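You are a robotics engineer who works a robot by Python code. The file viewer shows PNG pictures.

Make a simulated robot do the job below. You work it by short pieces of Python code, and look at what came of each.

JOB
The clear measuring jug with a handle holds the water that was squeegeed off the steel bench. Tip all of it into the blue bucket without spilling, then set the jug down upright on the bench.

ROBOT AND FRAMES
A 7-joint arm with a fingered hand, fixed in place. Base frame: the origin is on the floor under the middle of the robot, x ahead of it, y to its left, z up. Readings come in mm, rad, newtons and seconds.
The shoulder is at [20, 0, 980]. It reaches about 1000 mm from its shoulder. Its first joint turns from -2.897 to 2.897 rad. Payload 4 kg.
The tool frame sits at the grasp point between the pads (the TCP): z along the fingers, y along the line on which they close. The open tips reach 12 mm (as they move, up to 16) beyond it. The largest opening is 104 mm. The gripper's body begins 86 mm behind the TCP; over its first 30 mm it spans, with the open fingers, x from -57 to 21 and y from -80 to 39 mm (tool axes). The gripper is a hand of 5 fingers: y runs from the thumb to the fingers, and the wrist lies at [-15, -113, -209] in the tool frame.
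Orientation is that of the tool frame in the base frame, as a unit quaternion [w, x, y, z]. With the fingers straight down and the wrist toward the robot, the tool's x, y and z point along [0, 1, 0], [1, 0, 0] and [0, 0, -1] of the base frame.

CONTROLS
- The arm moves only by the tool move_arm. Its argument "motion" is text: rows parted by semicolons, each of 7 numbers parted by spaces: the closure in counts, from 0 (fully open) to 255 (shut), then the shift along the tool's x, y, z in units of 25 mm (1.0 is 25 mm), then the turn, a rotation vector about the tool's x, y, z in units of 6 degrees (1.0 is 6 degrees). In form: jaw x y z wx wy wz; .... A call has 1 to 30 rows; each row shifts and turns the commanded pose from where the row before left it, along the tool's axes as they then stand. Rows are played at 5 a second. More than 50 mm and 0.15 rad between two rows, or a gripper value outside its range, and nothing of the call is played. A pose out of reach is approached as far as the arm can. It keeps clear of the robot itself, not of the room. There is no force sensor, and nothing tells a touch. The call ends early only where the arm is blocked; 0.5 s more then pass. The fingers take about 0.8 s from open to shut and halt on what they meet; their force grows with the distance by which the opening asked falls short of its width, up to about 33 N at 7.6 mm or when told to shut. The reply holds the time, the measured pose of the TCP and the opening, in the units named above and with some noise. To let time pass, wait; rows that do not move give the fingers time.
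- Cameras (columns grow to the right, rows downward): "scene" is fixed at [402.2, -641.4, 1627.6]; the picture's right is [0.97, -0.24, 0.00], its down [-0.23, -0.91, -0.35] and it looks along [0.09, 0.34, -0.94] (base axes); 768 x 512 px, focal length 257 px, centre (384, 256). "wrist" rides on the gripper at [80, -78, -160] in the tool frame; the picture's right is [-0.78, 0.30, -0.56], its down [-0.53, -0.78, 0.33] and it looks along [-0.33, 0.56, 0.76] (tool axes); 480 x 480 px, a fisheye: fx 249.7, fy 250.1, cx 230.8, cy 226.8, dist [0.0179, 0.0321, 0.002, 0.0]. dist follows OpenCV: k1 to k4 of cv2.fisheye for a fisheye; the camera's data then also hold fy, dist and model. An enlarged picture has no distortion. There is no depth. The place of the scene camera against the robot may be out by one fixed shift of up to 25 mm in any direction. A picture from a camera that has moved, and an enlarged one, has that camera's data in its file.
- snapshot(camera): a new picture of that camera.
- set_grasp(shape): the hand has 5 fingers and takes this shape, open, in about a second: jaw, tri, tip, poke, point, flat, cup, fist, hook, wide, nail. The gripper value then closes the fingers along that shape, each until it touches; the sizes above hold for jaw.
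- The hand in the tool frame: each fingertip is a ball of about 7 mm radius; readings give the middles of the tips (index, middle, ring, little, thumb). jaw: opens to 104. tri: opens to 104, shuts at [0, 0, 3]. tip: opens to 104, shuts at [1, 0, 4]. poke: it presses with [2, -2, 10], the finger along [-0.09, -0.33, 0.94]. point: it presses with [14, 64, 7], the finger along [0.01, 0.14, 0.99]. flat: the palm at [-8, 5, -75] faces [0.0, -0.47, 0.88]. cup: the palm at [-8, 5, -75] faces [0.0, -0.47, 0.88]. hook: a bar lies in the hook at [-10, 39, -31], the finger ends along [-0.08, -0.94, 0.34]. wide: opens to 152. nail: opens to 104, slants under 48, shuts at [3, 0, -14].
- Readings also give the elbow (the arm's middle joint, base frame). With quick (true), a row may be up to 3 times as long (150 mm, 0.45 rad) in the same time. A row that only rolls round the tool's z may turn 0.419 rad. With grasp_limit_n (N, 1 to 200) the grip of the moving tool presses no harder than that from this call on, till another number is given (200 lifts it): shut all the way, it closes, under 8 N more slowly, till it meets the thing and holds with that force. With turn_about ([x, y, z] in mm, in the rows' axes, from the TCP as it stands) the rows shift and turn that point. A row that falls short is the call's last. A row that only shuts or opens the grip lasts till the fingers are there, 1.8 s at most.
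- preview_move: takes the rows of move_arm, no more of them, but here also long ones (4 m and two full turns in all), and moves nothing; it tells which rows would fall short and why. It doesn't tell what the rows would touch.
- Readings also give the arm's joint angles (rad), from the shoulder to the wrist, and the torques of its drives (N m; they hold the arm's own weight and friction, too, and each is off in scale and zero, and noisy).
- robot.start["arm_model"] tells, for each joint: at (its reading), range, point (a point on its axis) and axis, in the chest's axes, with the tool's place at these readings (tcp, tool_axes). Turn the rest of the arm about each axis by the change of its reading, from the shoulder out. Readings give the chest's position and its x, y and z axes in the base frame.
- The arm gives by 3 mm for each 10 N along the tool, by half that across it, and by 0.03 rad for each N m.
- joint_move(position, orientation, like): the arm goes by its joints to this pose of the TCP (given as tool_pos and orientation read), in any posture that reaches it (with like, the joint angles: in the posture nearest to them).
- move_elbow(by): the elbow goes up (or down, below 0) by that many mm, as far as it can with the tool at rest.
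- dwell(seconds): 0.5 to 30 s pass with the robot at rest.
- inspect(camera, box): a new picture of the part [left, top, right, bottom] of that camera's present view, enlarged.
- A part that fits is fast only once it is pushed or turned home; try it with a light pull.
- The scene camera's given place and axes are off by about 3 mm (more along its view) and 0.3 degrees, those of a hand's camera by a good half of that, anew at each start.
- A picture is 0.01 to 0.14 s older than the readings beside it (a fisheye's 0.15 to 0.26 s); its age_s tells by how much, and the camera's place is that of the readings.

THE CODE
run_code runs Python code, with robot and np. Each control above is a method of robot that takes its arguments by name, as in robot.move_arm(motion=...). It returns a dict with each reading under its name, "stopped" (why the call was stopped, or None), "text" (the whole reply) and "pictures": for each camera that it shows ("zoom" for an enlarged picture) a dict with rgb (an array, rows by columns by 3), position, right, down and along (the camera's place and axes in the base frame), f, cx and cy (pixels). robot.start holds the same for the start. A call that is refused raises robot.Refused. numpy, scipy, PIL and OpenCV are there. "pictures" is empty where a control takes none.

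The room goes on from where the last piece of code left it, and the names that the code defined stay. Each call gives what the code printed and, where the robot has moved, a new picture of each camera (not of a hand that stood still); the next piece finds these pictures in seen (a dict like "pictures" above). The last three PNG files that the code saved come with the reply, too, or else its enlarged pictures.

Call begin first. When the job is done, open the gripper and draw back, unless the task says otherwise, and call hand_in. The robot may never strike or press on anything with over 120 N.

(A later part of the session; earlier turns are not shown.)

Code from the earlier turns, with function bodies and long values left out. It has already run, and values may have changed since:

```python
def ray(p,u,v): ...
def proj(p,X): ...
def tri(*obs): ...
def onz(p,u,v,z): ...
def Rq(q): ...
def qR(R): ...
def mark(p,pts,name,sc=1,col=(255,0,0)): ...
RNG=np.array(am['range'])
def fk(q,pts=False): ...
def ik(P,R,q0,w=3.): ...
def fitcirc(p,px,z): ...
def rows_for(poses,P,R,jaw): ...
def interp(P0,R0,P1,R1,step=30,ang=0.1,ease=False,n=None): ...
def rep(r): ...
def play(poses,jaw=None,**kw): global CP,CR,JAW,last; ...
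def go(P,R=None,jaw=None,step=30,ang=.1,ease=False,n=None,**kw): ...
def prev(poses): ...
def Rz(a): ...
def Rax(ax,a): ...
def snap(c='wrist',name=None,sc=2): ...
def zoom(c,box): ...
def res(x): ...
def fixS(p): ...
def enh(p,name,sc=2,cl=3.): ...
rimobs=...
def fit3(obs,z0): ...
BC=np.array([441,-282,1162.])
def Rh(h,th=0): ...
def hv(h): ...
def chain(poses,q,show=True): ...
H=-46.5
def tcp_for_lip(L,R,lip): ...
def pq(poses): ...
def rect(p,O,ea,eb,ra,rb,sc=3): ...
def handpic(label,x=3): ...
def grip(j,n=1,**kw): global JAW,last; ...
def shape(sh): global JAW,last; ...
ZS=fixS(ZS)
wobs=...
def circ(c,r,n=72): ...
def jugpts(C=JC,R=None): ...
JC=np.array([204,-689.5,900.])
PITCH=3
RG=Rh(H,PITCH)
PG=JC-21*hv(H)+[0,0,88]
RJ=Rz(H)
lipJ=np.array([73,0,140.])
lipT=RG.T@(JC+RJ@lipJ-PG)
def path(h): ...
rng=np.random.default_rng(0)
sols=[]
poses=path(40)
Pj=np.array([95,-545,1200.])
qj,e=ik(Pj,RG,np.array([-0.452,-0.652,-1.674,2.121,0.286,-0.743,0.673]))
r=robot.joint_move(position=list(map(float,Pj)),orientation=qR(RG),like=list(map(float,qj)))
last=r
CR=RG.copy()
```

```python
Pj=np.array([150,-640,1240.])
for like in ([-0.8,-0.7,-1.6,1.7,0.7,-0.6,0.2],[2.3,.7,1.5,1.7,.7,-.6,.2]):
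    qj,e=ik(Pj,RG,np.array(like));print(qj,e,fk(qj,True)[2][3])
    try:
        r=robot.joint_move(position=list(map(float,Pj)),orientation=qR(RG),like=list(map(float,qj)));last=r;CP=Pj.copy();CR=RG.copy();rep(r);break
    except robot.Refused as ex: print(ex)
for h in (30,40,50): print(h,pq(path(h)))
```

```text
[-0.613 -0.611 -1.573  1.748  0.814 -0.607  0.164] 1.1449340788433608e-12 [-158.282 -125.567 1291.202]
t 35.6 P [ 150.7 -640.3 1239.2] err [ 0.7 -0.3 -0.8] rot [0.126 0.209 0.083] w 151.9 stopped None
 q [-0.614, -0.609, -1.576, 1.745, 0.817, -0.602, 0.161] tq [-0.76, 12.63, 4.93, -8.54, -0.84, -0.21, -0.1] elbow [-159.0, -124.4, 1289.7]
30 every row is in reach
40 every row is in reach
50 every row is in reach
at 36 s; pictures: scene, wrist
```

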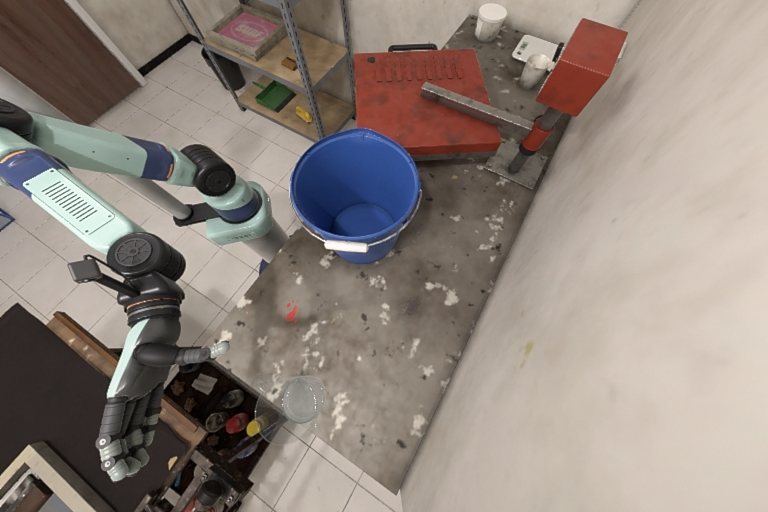

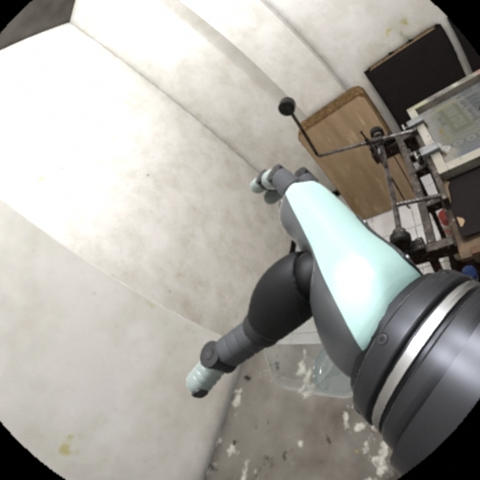

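```python
go(PG-100*hv(H)+[0,0,150],RG,ease=True)
go(PG-100*hv(H)+[0,0,15],RG,ease=True,step=20);robot.dwell(seconds=.5)
W=snap('wrist');mark(W,jugpts(JC),'a.png',2)
Z=fixS(zoom('scene',[150,240,360,450]));mark(Z,jugpts(JC),'b.png',2)
```

```text
t 37.3 P [ 121.8 -601.7 1137.4] err [ 1.091  0.028 -0.601] rot [-0.107 -0.134  0.187] w 151.9 stopped None
 q [-0.518, -0.798, -1.555, 2.021, 0.468, -0.778, 0.36] tq [-0.39, 13.17, 5.87, -6.54, -1.09, -0.53, -0.01] elbow [-216.0, -135.2, 1242.9]
t 39.8 P [ 120.6 -601.3 1002.3] err [-0.11   0.43  -0.701] rot [-0.107 -0.134  0.187] w 151.9 stopped None
 q [-0.66, -1.091, -1.805, 2.112, 0.082, -1.002, 0.456] tq [-0.49, 16.43, 6.68, -3.35, -1.27, -0.68, -0.04] elbow [-244.6, -207.0, 1155.1]
at 41 s; pictures: scene, wrist, a.png, b.png
```

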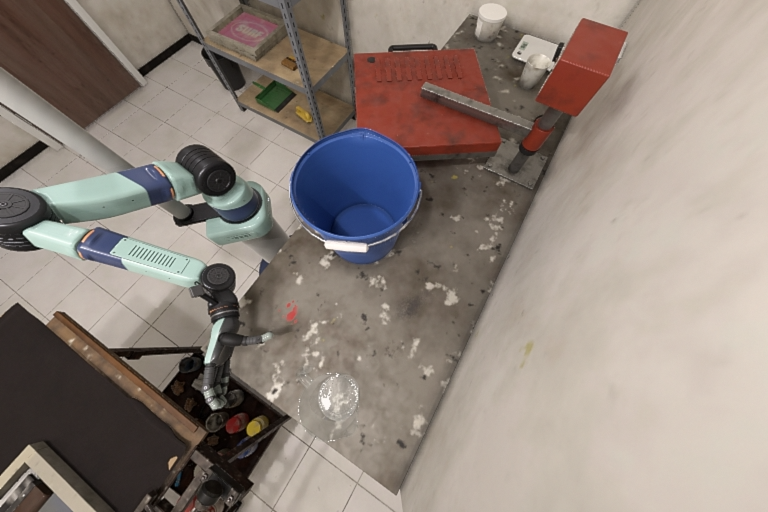

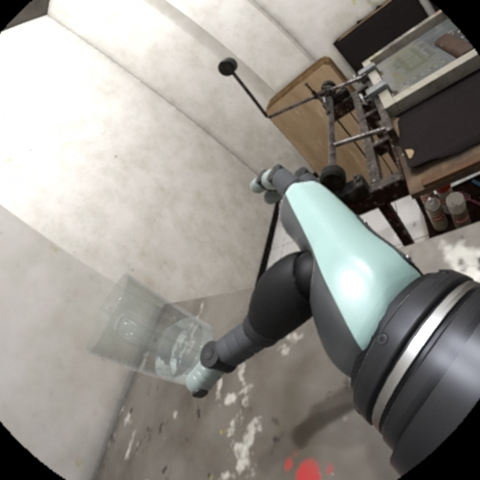

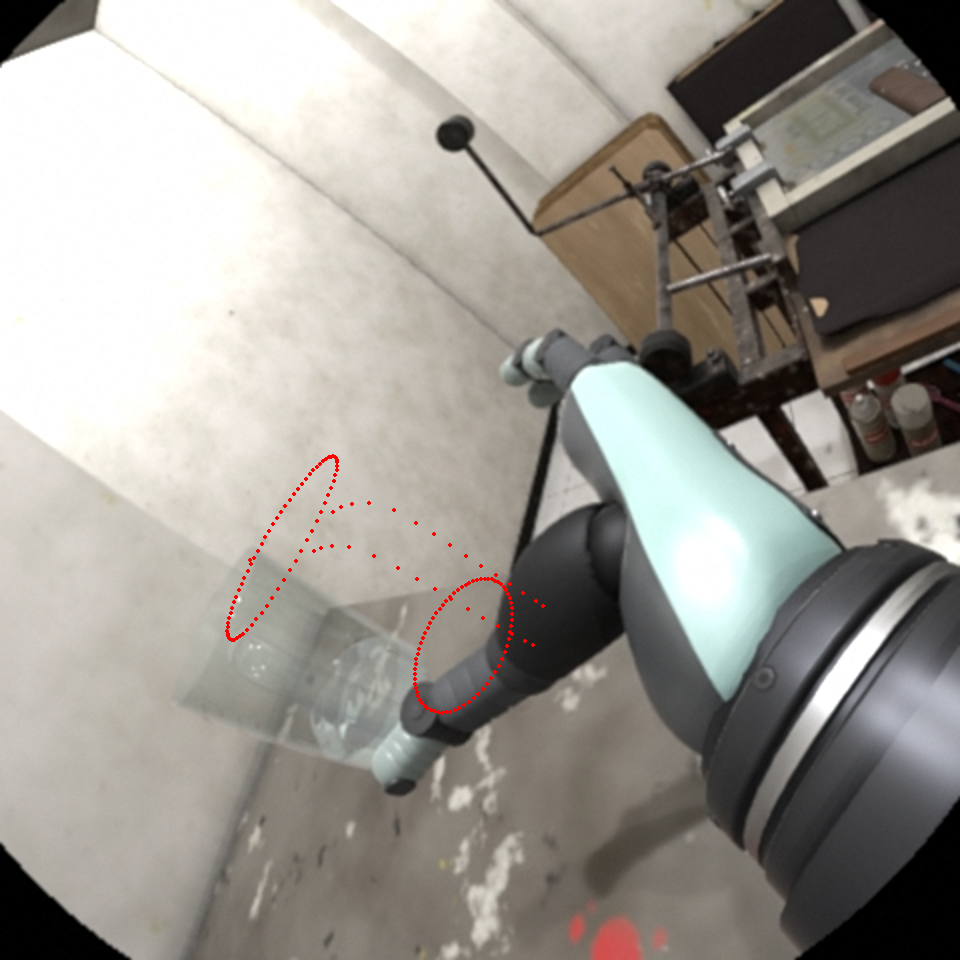

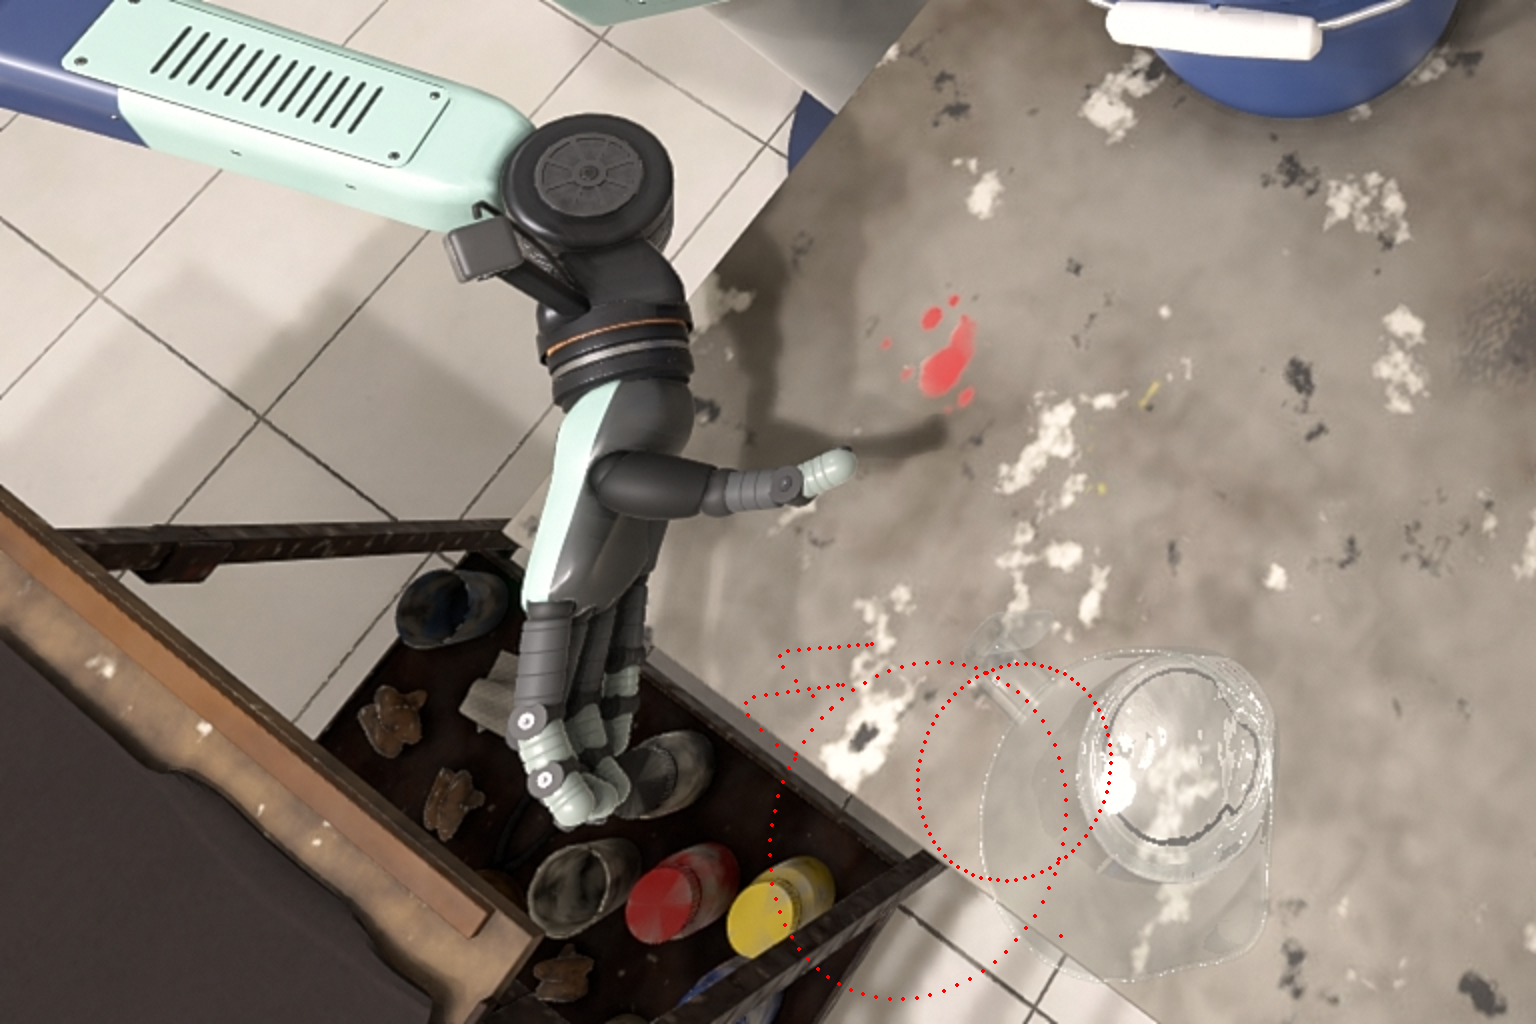

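```python
ZA=fixS(zoom('scene',[280,355,380,450]));enh(ZA,'a.png')
robot.dwell(seconds=3)
ZB=fixS(zoom('scene',[280,355,380,450]));enh(ZB,'b.png')
ZW=zoom('wrist',[75,260,235,420]);enh(ZW,'c.png')
```

```text
at 47 s; pictures: scene, wrist, a.png, b.png, c.png
```

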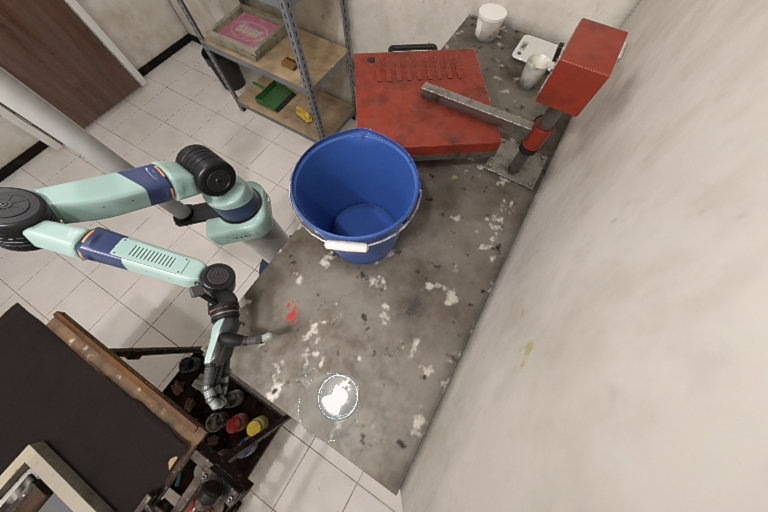

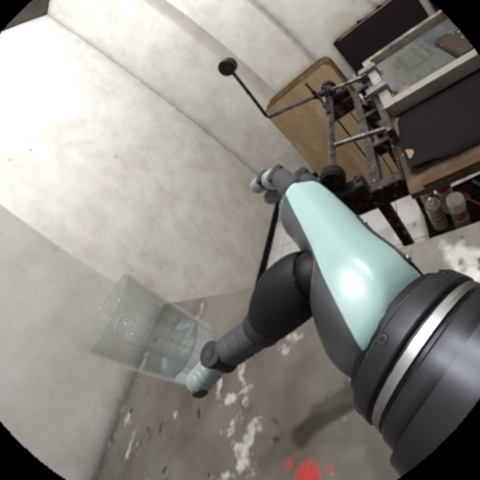

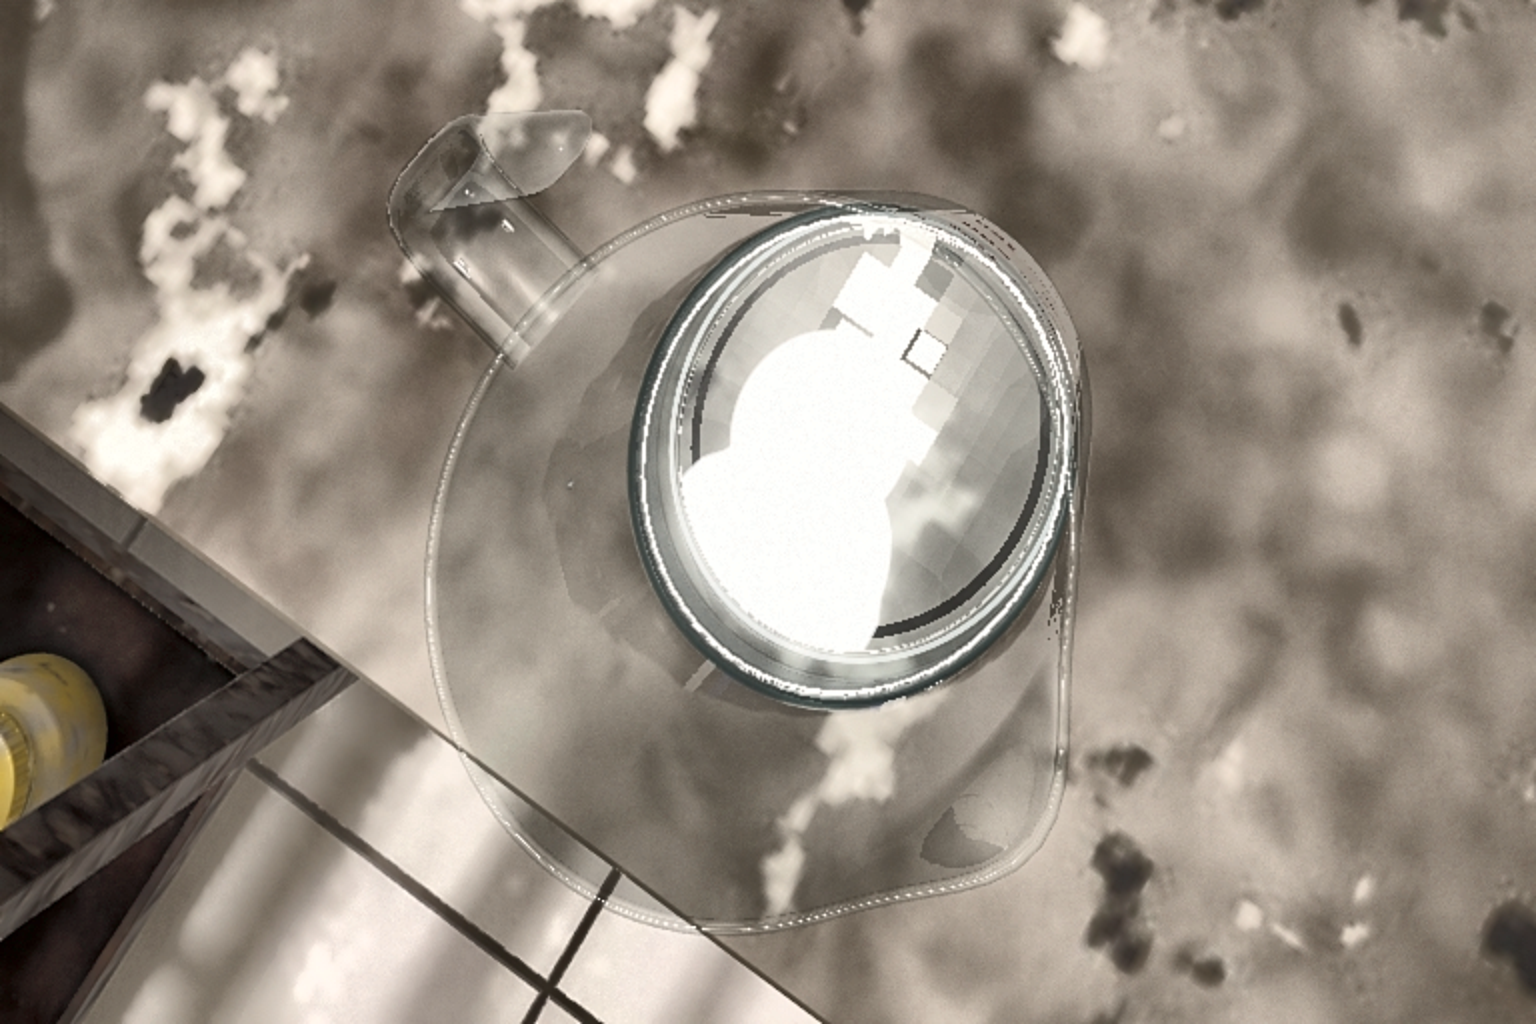

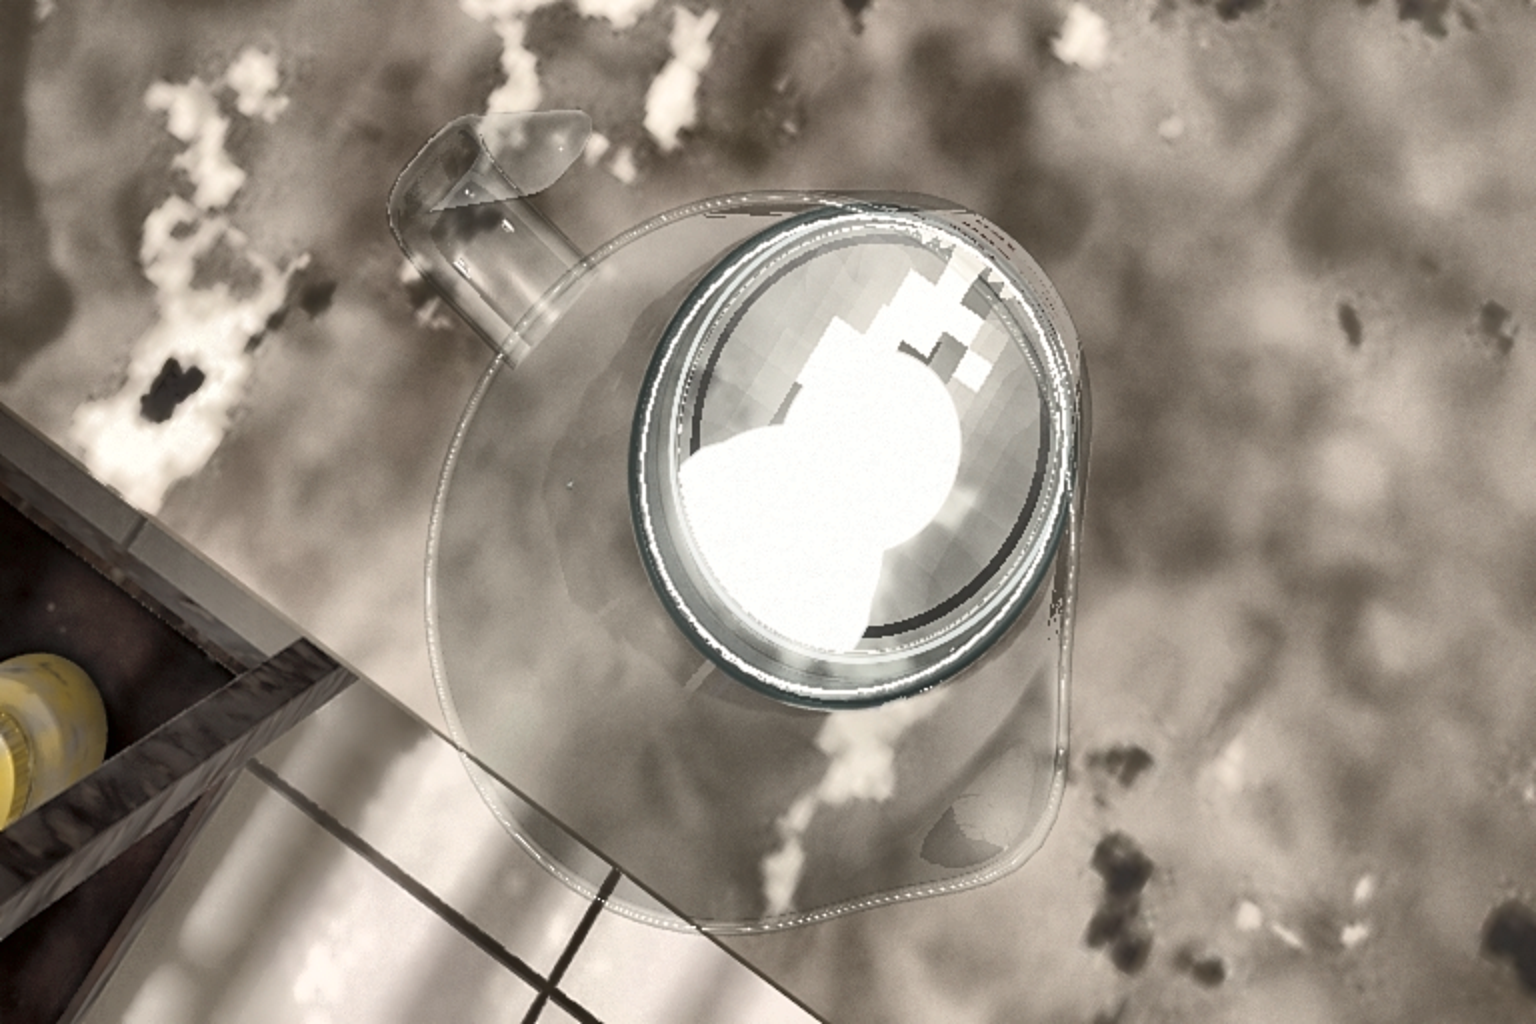

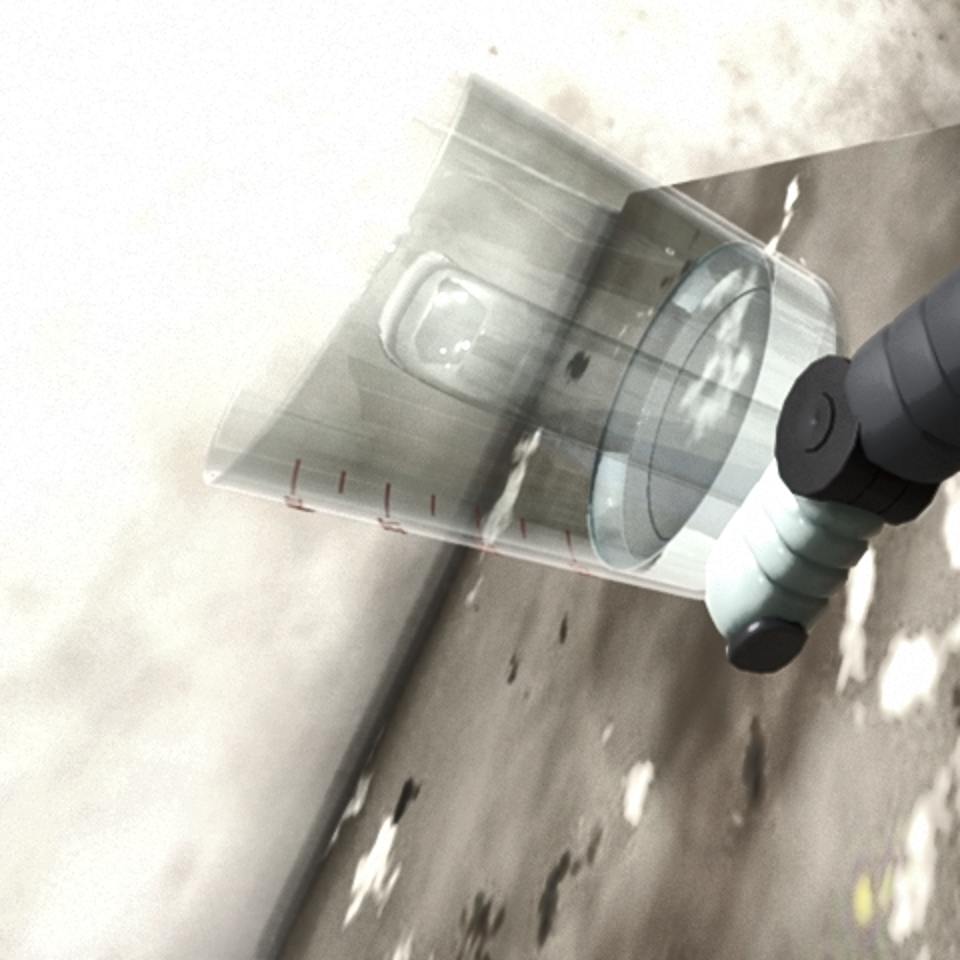

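```python
rim2=np.array([(430,580),(450,450),(520,320),(620,235),(760,196),(470,765),(560,875),(700,930)])/2
wat2=np.array([(630,470),(660,340),(740,245),(660,620),(740,690),(830,710),(950,680),(1040,575),(1075,450)])/2
print(fitcirc(ZB,rim2,1041),fitcirc(ZB,wat2,928))
print(fitcirc(ZS,rimobs[0][1][[0,1,2,3,4,8,9,10]],1041),fitcirc(ZS,wobs[0][1],928))
c=fitcirc(ZB,wat2,928)[0]
for u,v,zz in ((425,150,1020),(1030,855,1041),(550,310,1037)):
    X=onz(ZB,u/2,v/2,zz);print(X,np.degrees(np.arctan2(X[1]-c[1],X[0]-c[0])),np.hypot(*(X[:2]-c[:2])))
JC=np.array([c[0],c[1],900.])
H=-51
mark(ZB,jugpts(JC),'a.png',2);mark(ZW,jugpts(JC),'b.png',2)
```

```text
(array([ 287.694, -704.743,   59.741]), np.float64(0.47631858260171356)) (array([ 286.694, -705.194,   50.012]), np.float64(1.1462654185250472))
(array([ 204.15 , -689.88 ,   59.526]), np.float64(0.401638460096315)) (array([ 204.417, -689.232,   50.219]), np.float64(0.6583995251767547))
[ 231.218 -622.226 1020.   ] 123.76867458214161 99.80636465961695
[ 327.753 -764.832 1041.   ] -55.45403328757776 72.40561966310314
[ 256.048 -656.546 1037.   ] 122.20959218392409 57.49620527556555
at 47 s; pictures: a.png, b.png
```

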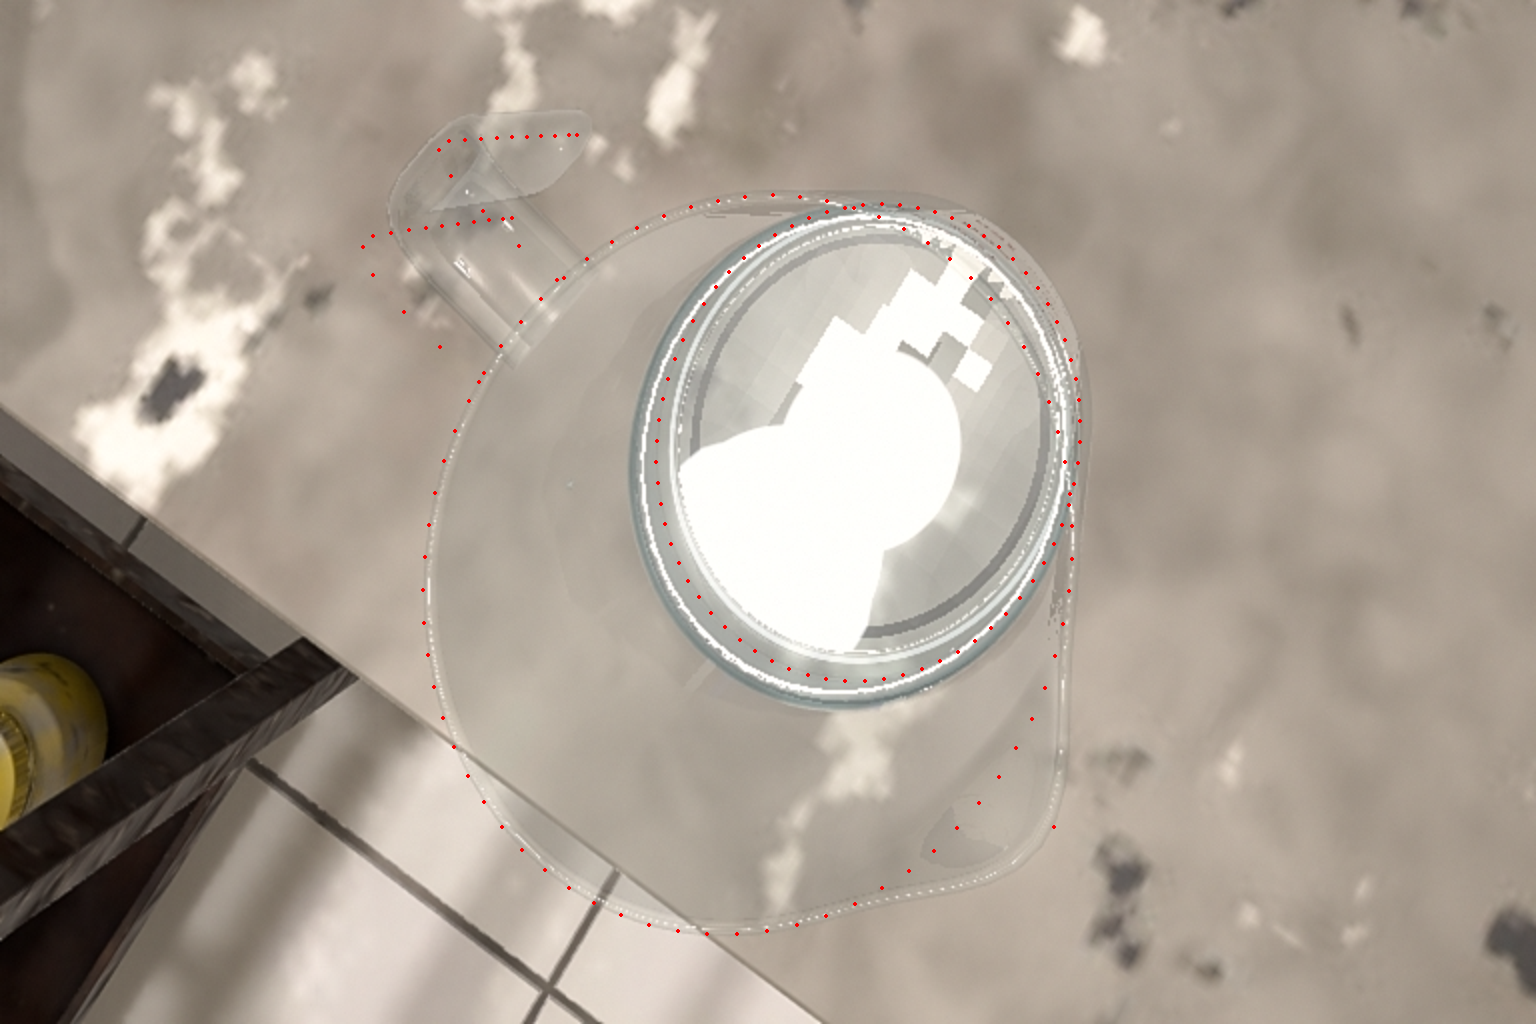

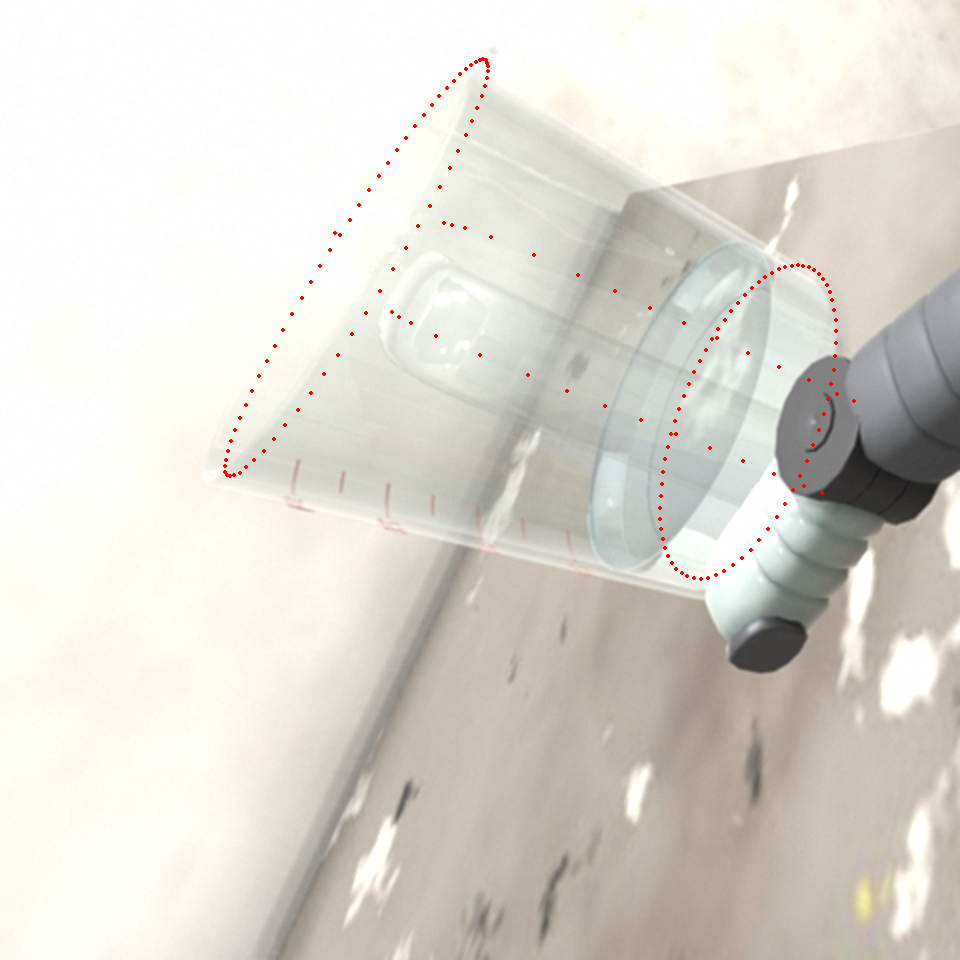

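```python
JC=np.array([288,-704.3,901.]);H=-56
RG=Rh(H,PITCH);PG=JC-22*hv(H)+[0,0,86]
for h in (40,): print(h,pq(path(h)[1:]))
go(PG-140*hv(H)+[0,0,12],RG,ease=True,step=15)
go(PG-60*hv(H)+[0,0,2],RG,ease=True,step=15);robot.dwell(seconds=1)
def look(box=(230,310,380,460),C=None,R=None,wb=(90,190,300,400)):
    C=JC if C is None else C
    Z=fixS(zoom('scene',list(box)));tp=np.array(last['fingertips'])@Rq(last['orientation']).T+last['tool_pos']
    mark(Z,np.vstack([jugpts(C,R),tp]),'a.png',2)
    W=zoom('wrist',list(wb));mark(W,np.vstack([jugpts(C,R),tp]),'b.png',2);return Z,W
Z,W=look()
```

```text
40 every row is in reach
t 49.7 P [ 198.1 -568.9  998.1] err [ 0.688  1.096 -0.9  ] rot [-0.091 -0.108  0.078] w 151.9 stopped None
 q [-0.988, -1.087, -1.813, 2.135, 0.309, -1.466, 0.41] tq [-0.69, 16.74, 6.24, -3.41, -1.39, -0.67, -0.02] elbow [-166.3, -283.9, 1154.6]
t 51.9 P [ 242.9 -636.5  989.3] err [ 0.753 -0.181  0.301] rot [-0.091 -0.108  0.078] w 151.9 stopped None
 q [-1.154, -1.161, -1.876, 1.887, 0.291, -1.389, 0.365] tq [-0.6, 19.73, 7.36, -3.81, -1.27, -0.47, -0.11] elbow [-117.8, -316.4, 1135.0]
at 53 s; pictures: scene, wrist, a.png, b.png
```

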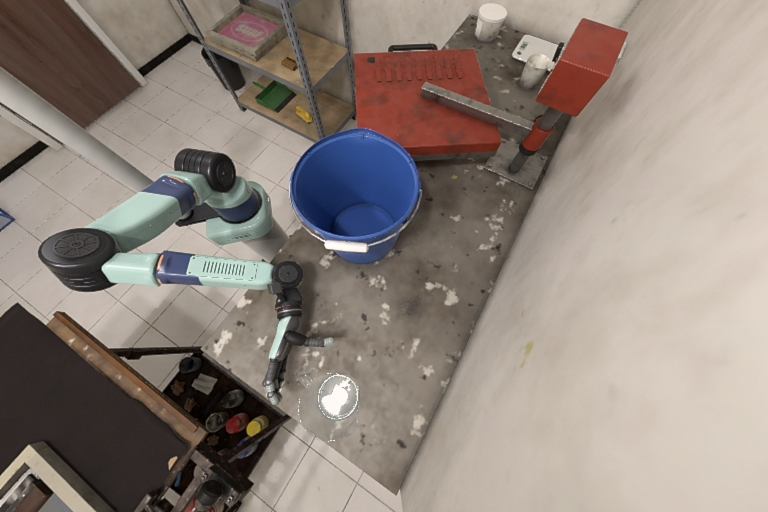

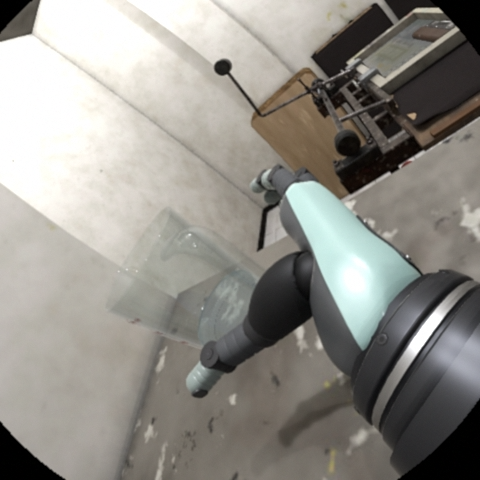

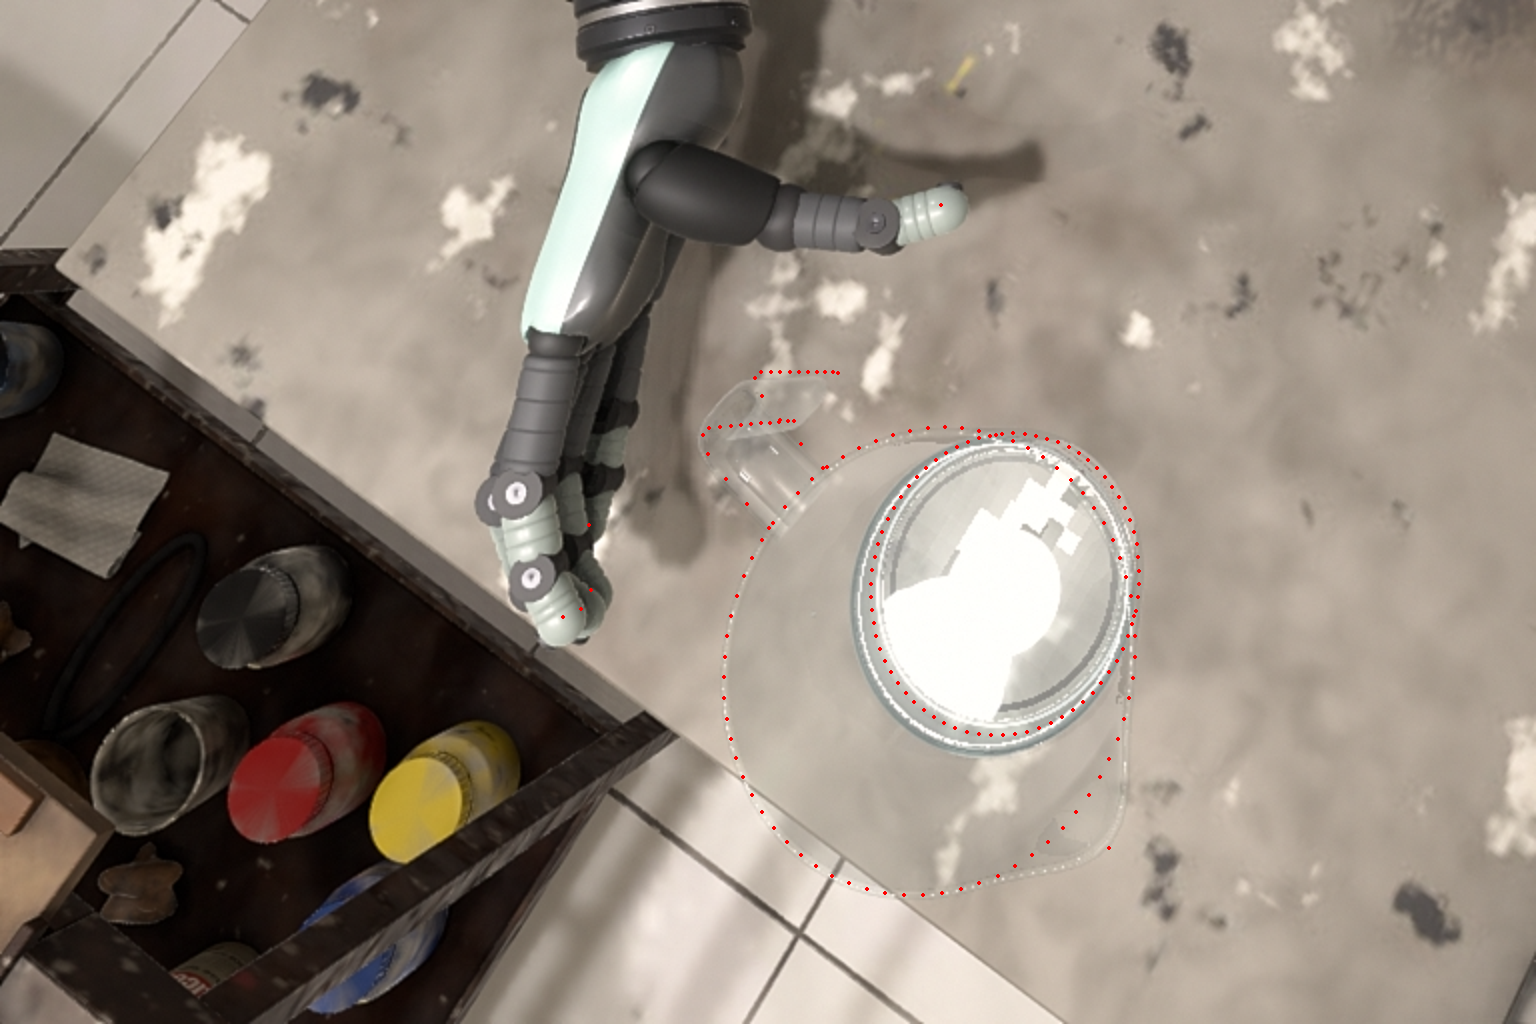

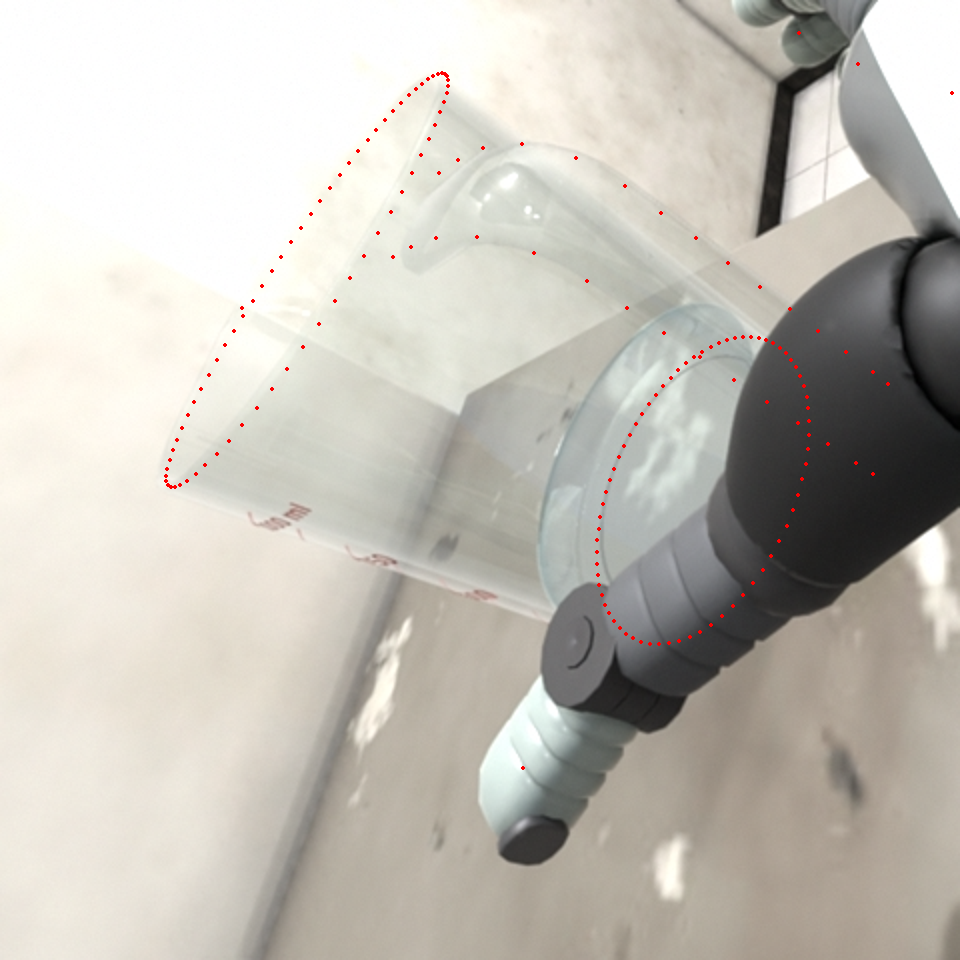

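```python
go(PG,RG,ease=True,step=8);robot.dwell(seconds=.5)
Z,W=look(box=(265,330,385,450),wb=(110,150,330,370))
```

```text
t 55.5 P [ 275.8 -686.3  986.4] err [ 0.102 -0.239 -0.599] rot [-0.091 -0.108  0.078] w 151.9 stopped None
 q [-1.264, -1.211, -1.904, 1.688, 0.29, -1.312, 0.323] tq [-1.01, 21.5, 7.44, -3.96, -1.37, -0.33, -0.11] elbow [-88.8, -340.9, 1111.5]
at 56 s; pictures: scene, wrist, a.png, b.png
```

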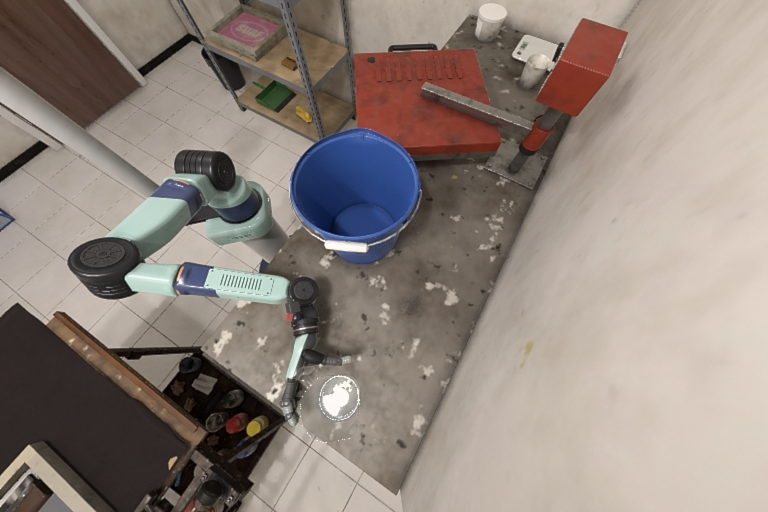

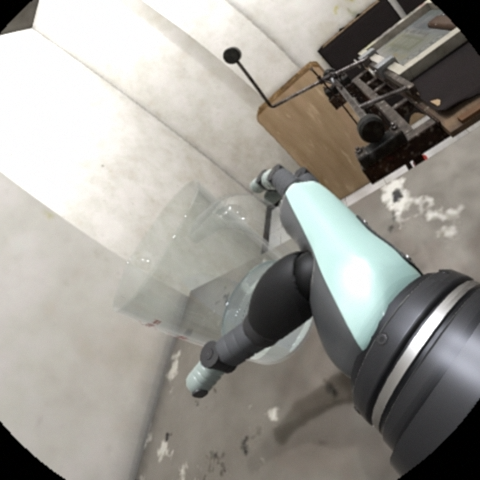

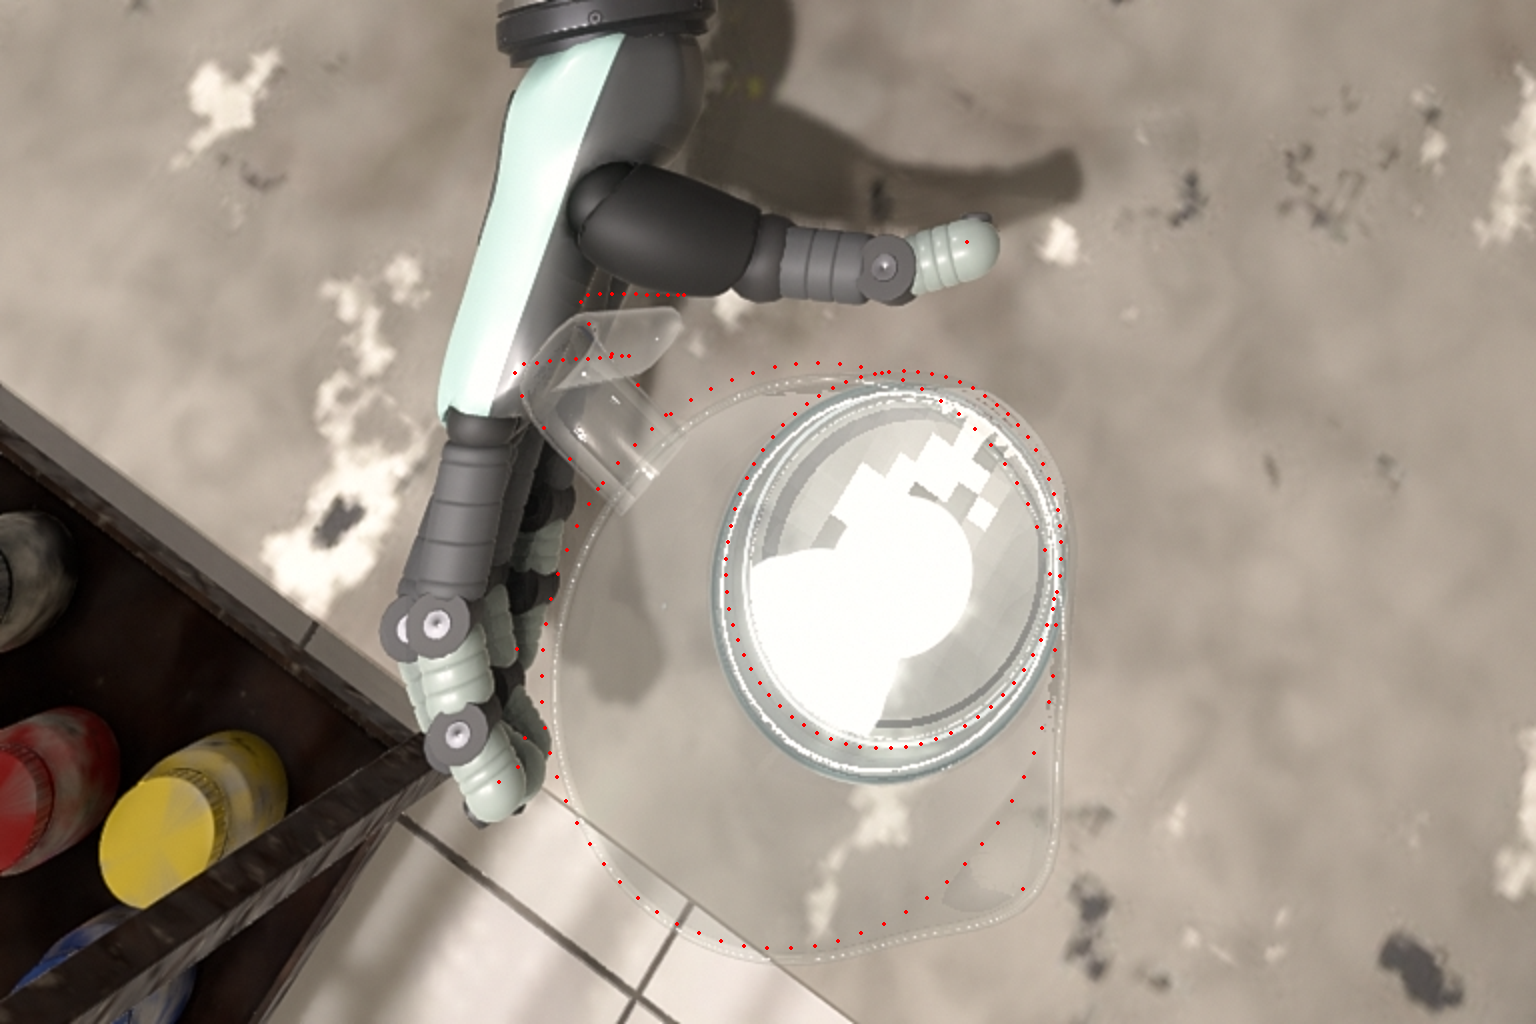

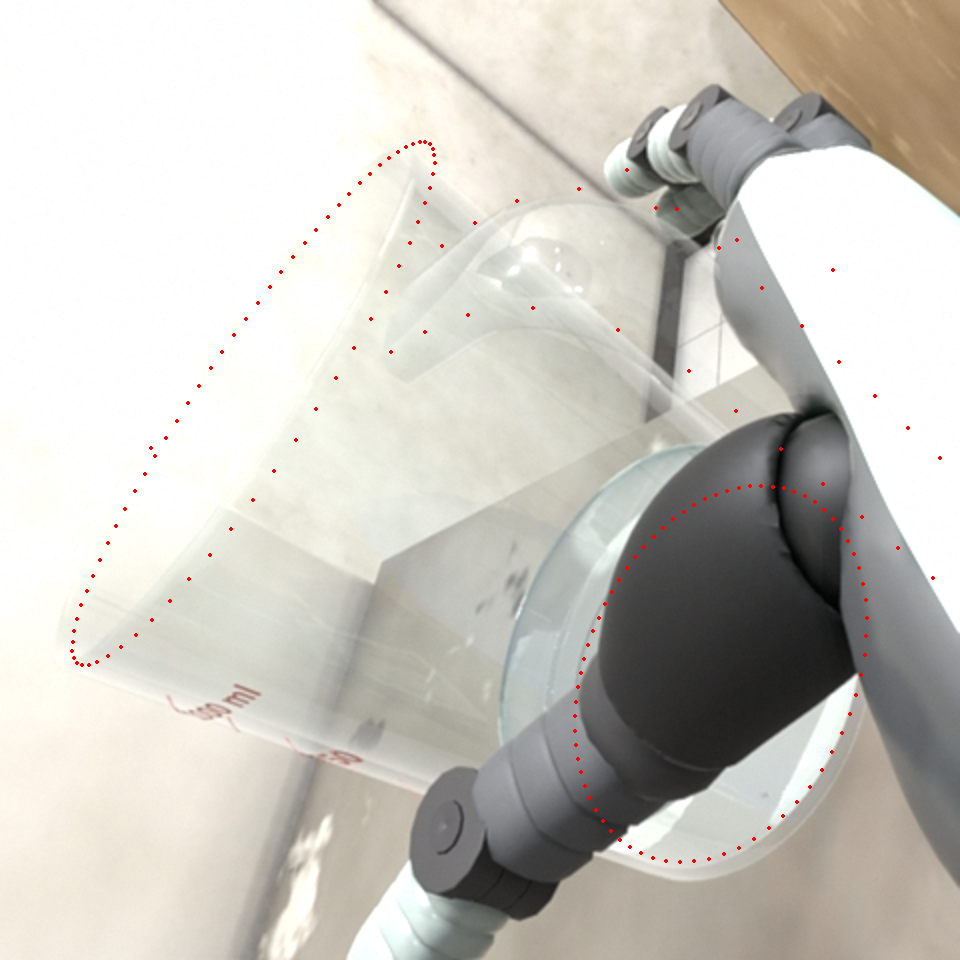

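```python
for j in (30,50,62,72,82): grip(j,2,grasp_limit_n=18)
Z1=fixS(zoom('scene',[265,330,385,450]))
grip(255,3,grasp_limit_n=18);robot.dwell(seconds=1);grip(255,1)
JC=JC+4*hv(H)
Z,W=look(box=(265,330,385,450),wb=(110,150,330,370))
```

```text
30 133.3 [[5.1, 72.6, -6.3], [-11.4, 73.5, -4.8], [-28.6, 74.9, -9.6], [-43.7, 70.2, -29.9], [-0.4, -72.4, -4.6]]
50 122.5 [[5.7, 67.0, -1.5], [-10.6, 67.7, -1.8], [-28.1, 69.1, -4.6], [-43.4, 66.1, -26.1], [-0.2, -69.0, -4.3]]
62 114.0 [[5.5, 63.8, 0.2], [-11.1, 64.0, 1.6], [-27.4, 64.9, -2.8], [-44.8, 62.7, -23.5], [0.5, -65.2, -1.2]]
72 99.8 [[5.9, 54.4, 3.9], [-10.2, 57.0, 3.9], [-27.4, 50.8, 0.0], [-42.1, 50.6, -16.7], [-0.2, -57.4, 2.1]]
82 101.9 [[5.8, 57.0, 3.0], [-11.4, 58.5, 4.3], [-27.4, 52.8, 0.6], [-43.7, 48.3, -15.5], [-0.1, -58.8, 1.8]]
255 94.5 [[6.4, 52.0, 4.8], [-11.0, 49.3, 3.9], [-26.7, 47.7, 0.2], [-43.1, 47.9, -14.3], [-0.3, -57.6, 2.3]]
255 93.1 [[6.3, 50.5, 3.2], [-11.2, 49.2, 4.0], [-26.7, 45.6, 0.4], [-40.8, 42.3, -13.5], [-0.3, -57.6, 2.3]]
at 65 s; pictures: scene, wrist, a.png, b.png
```

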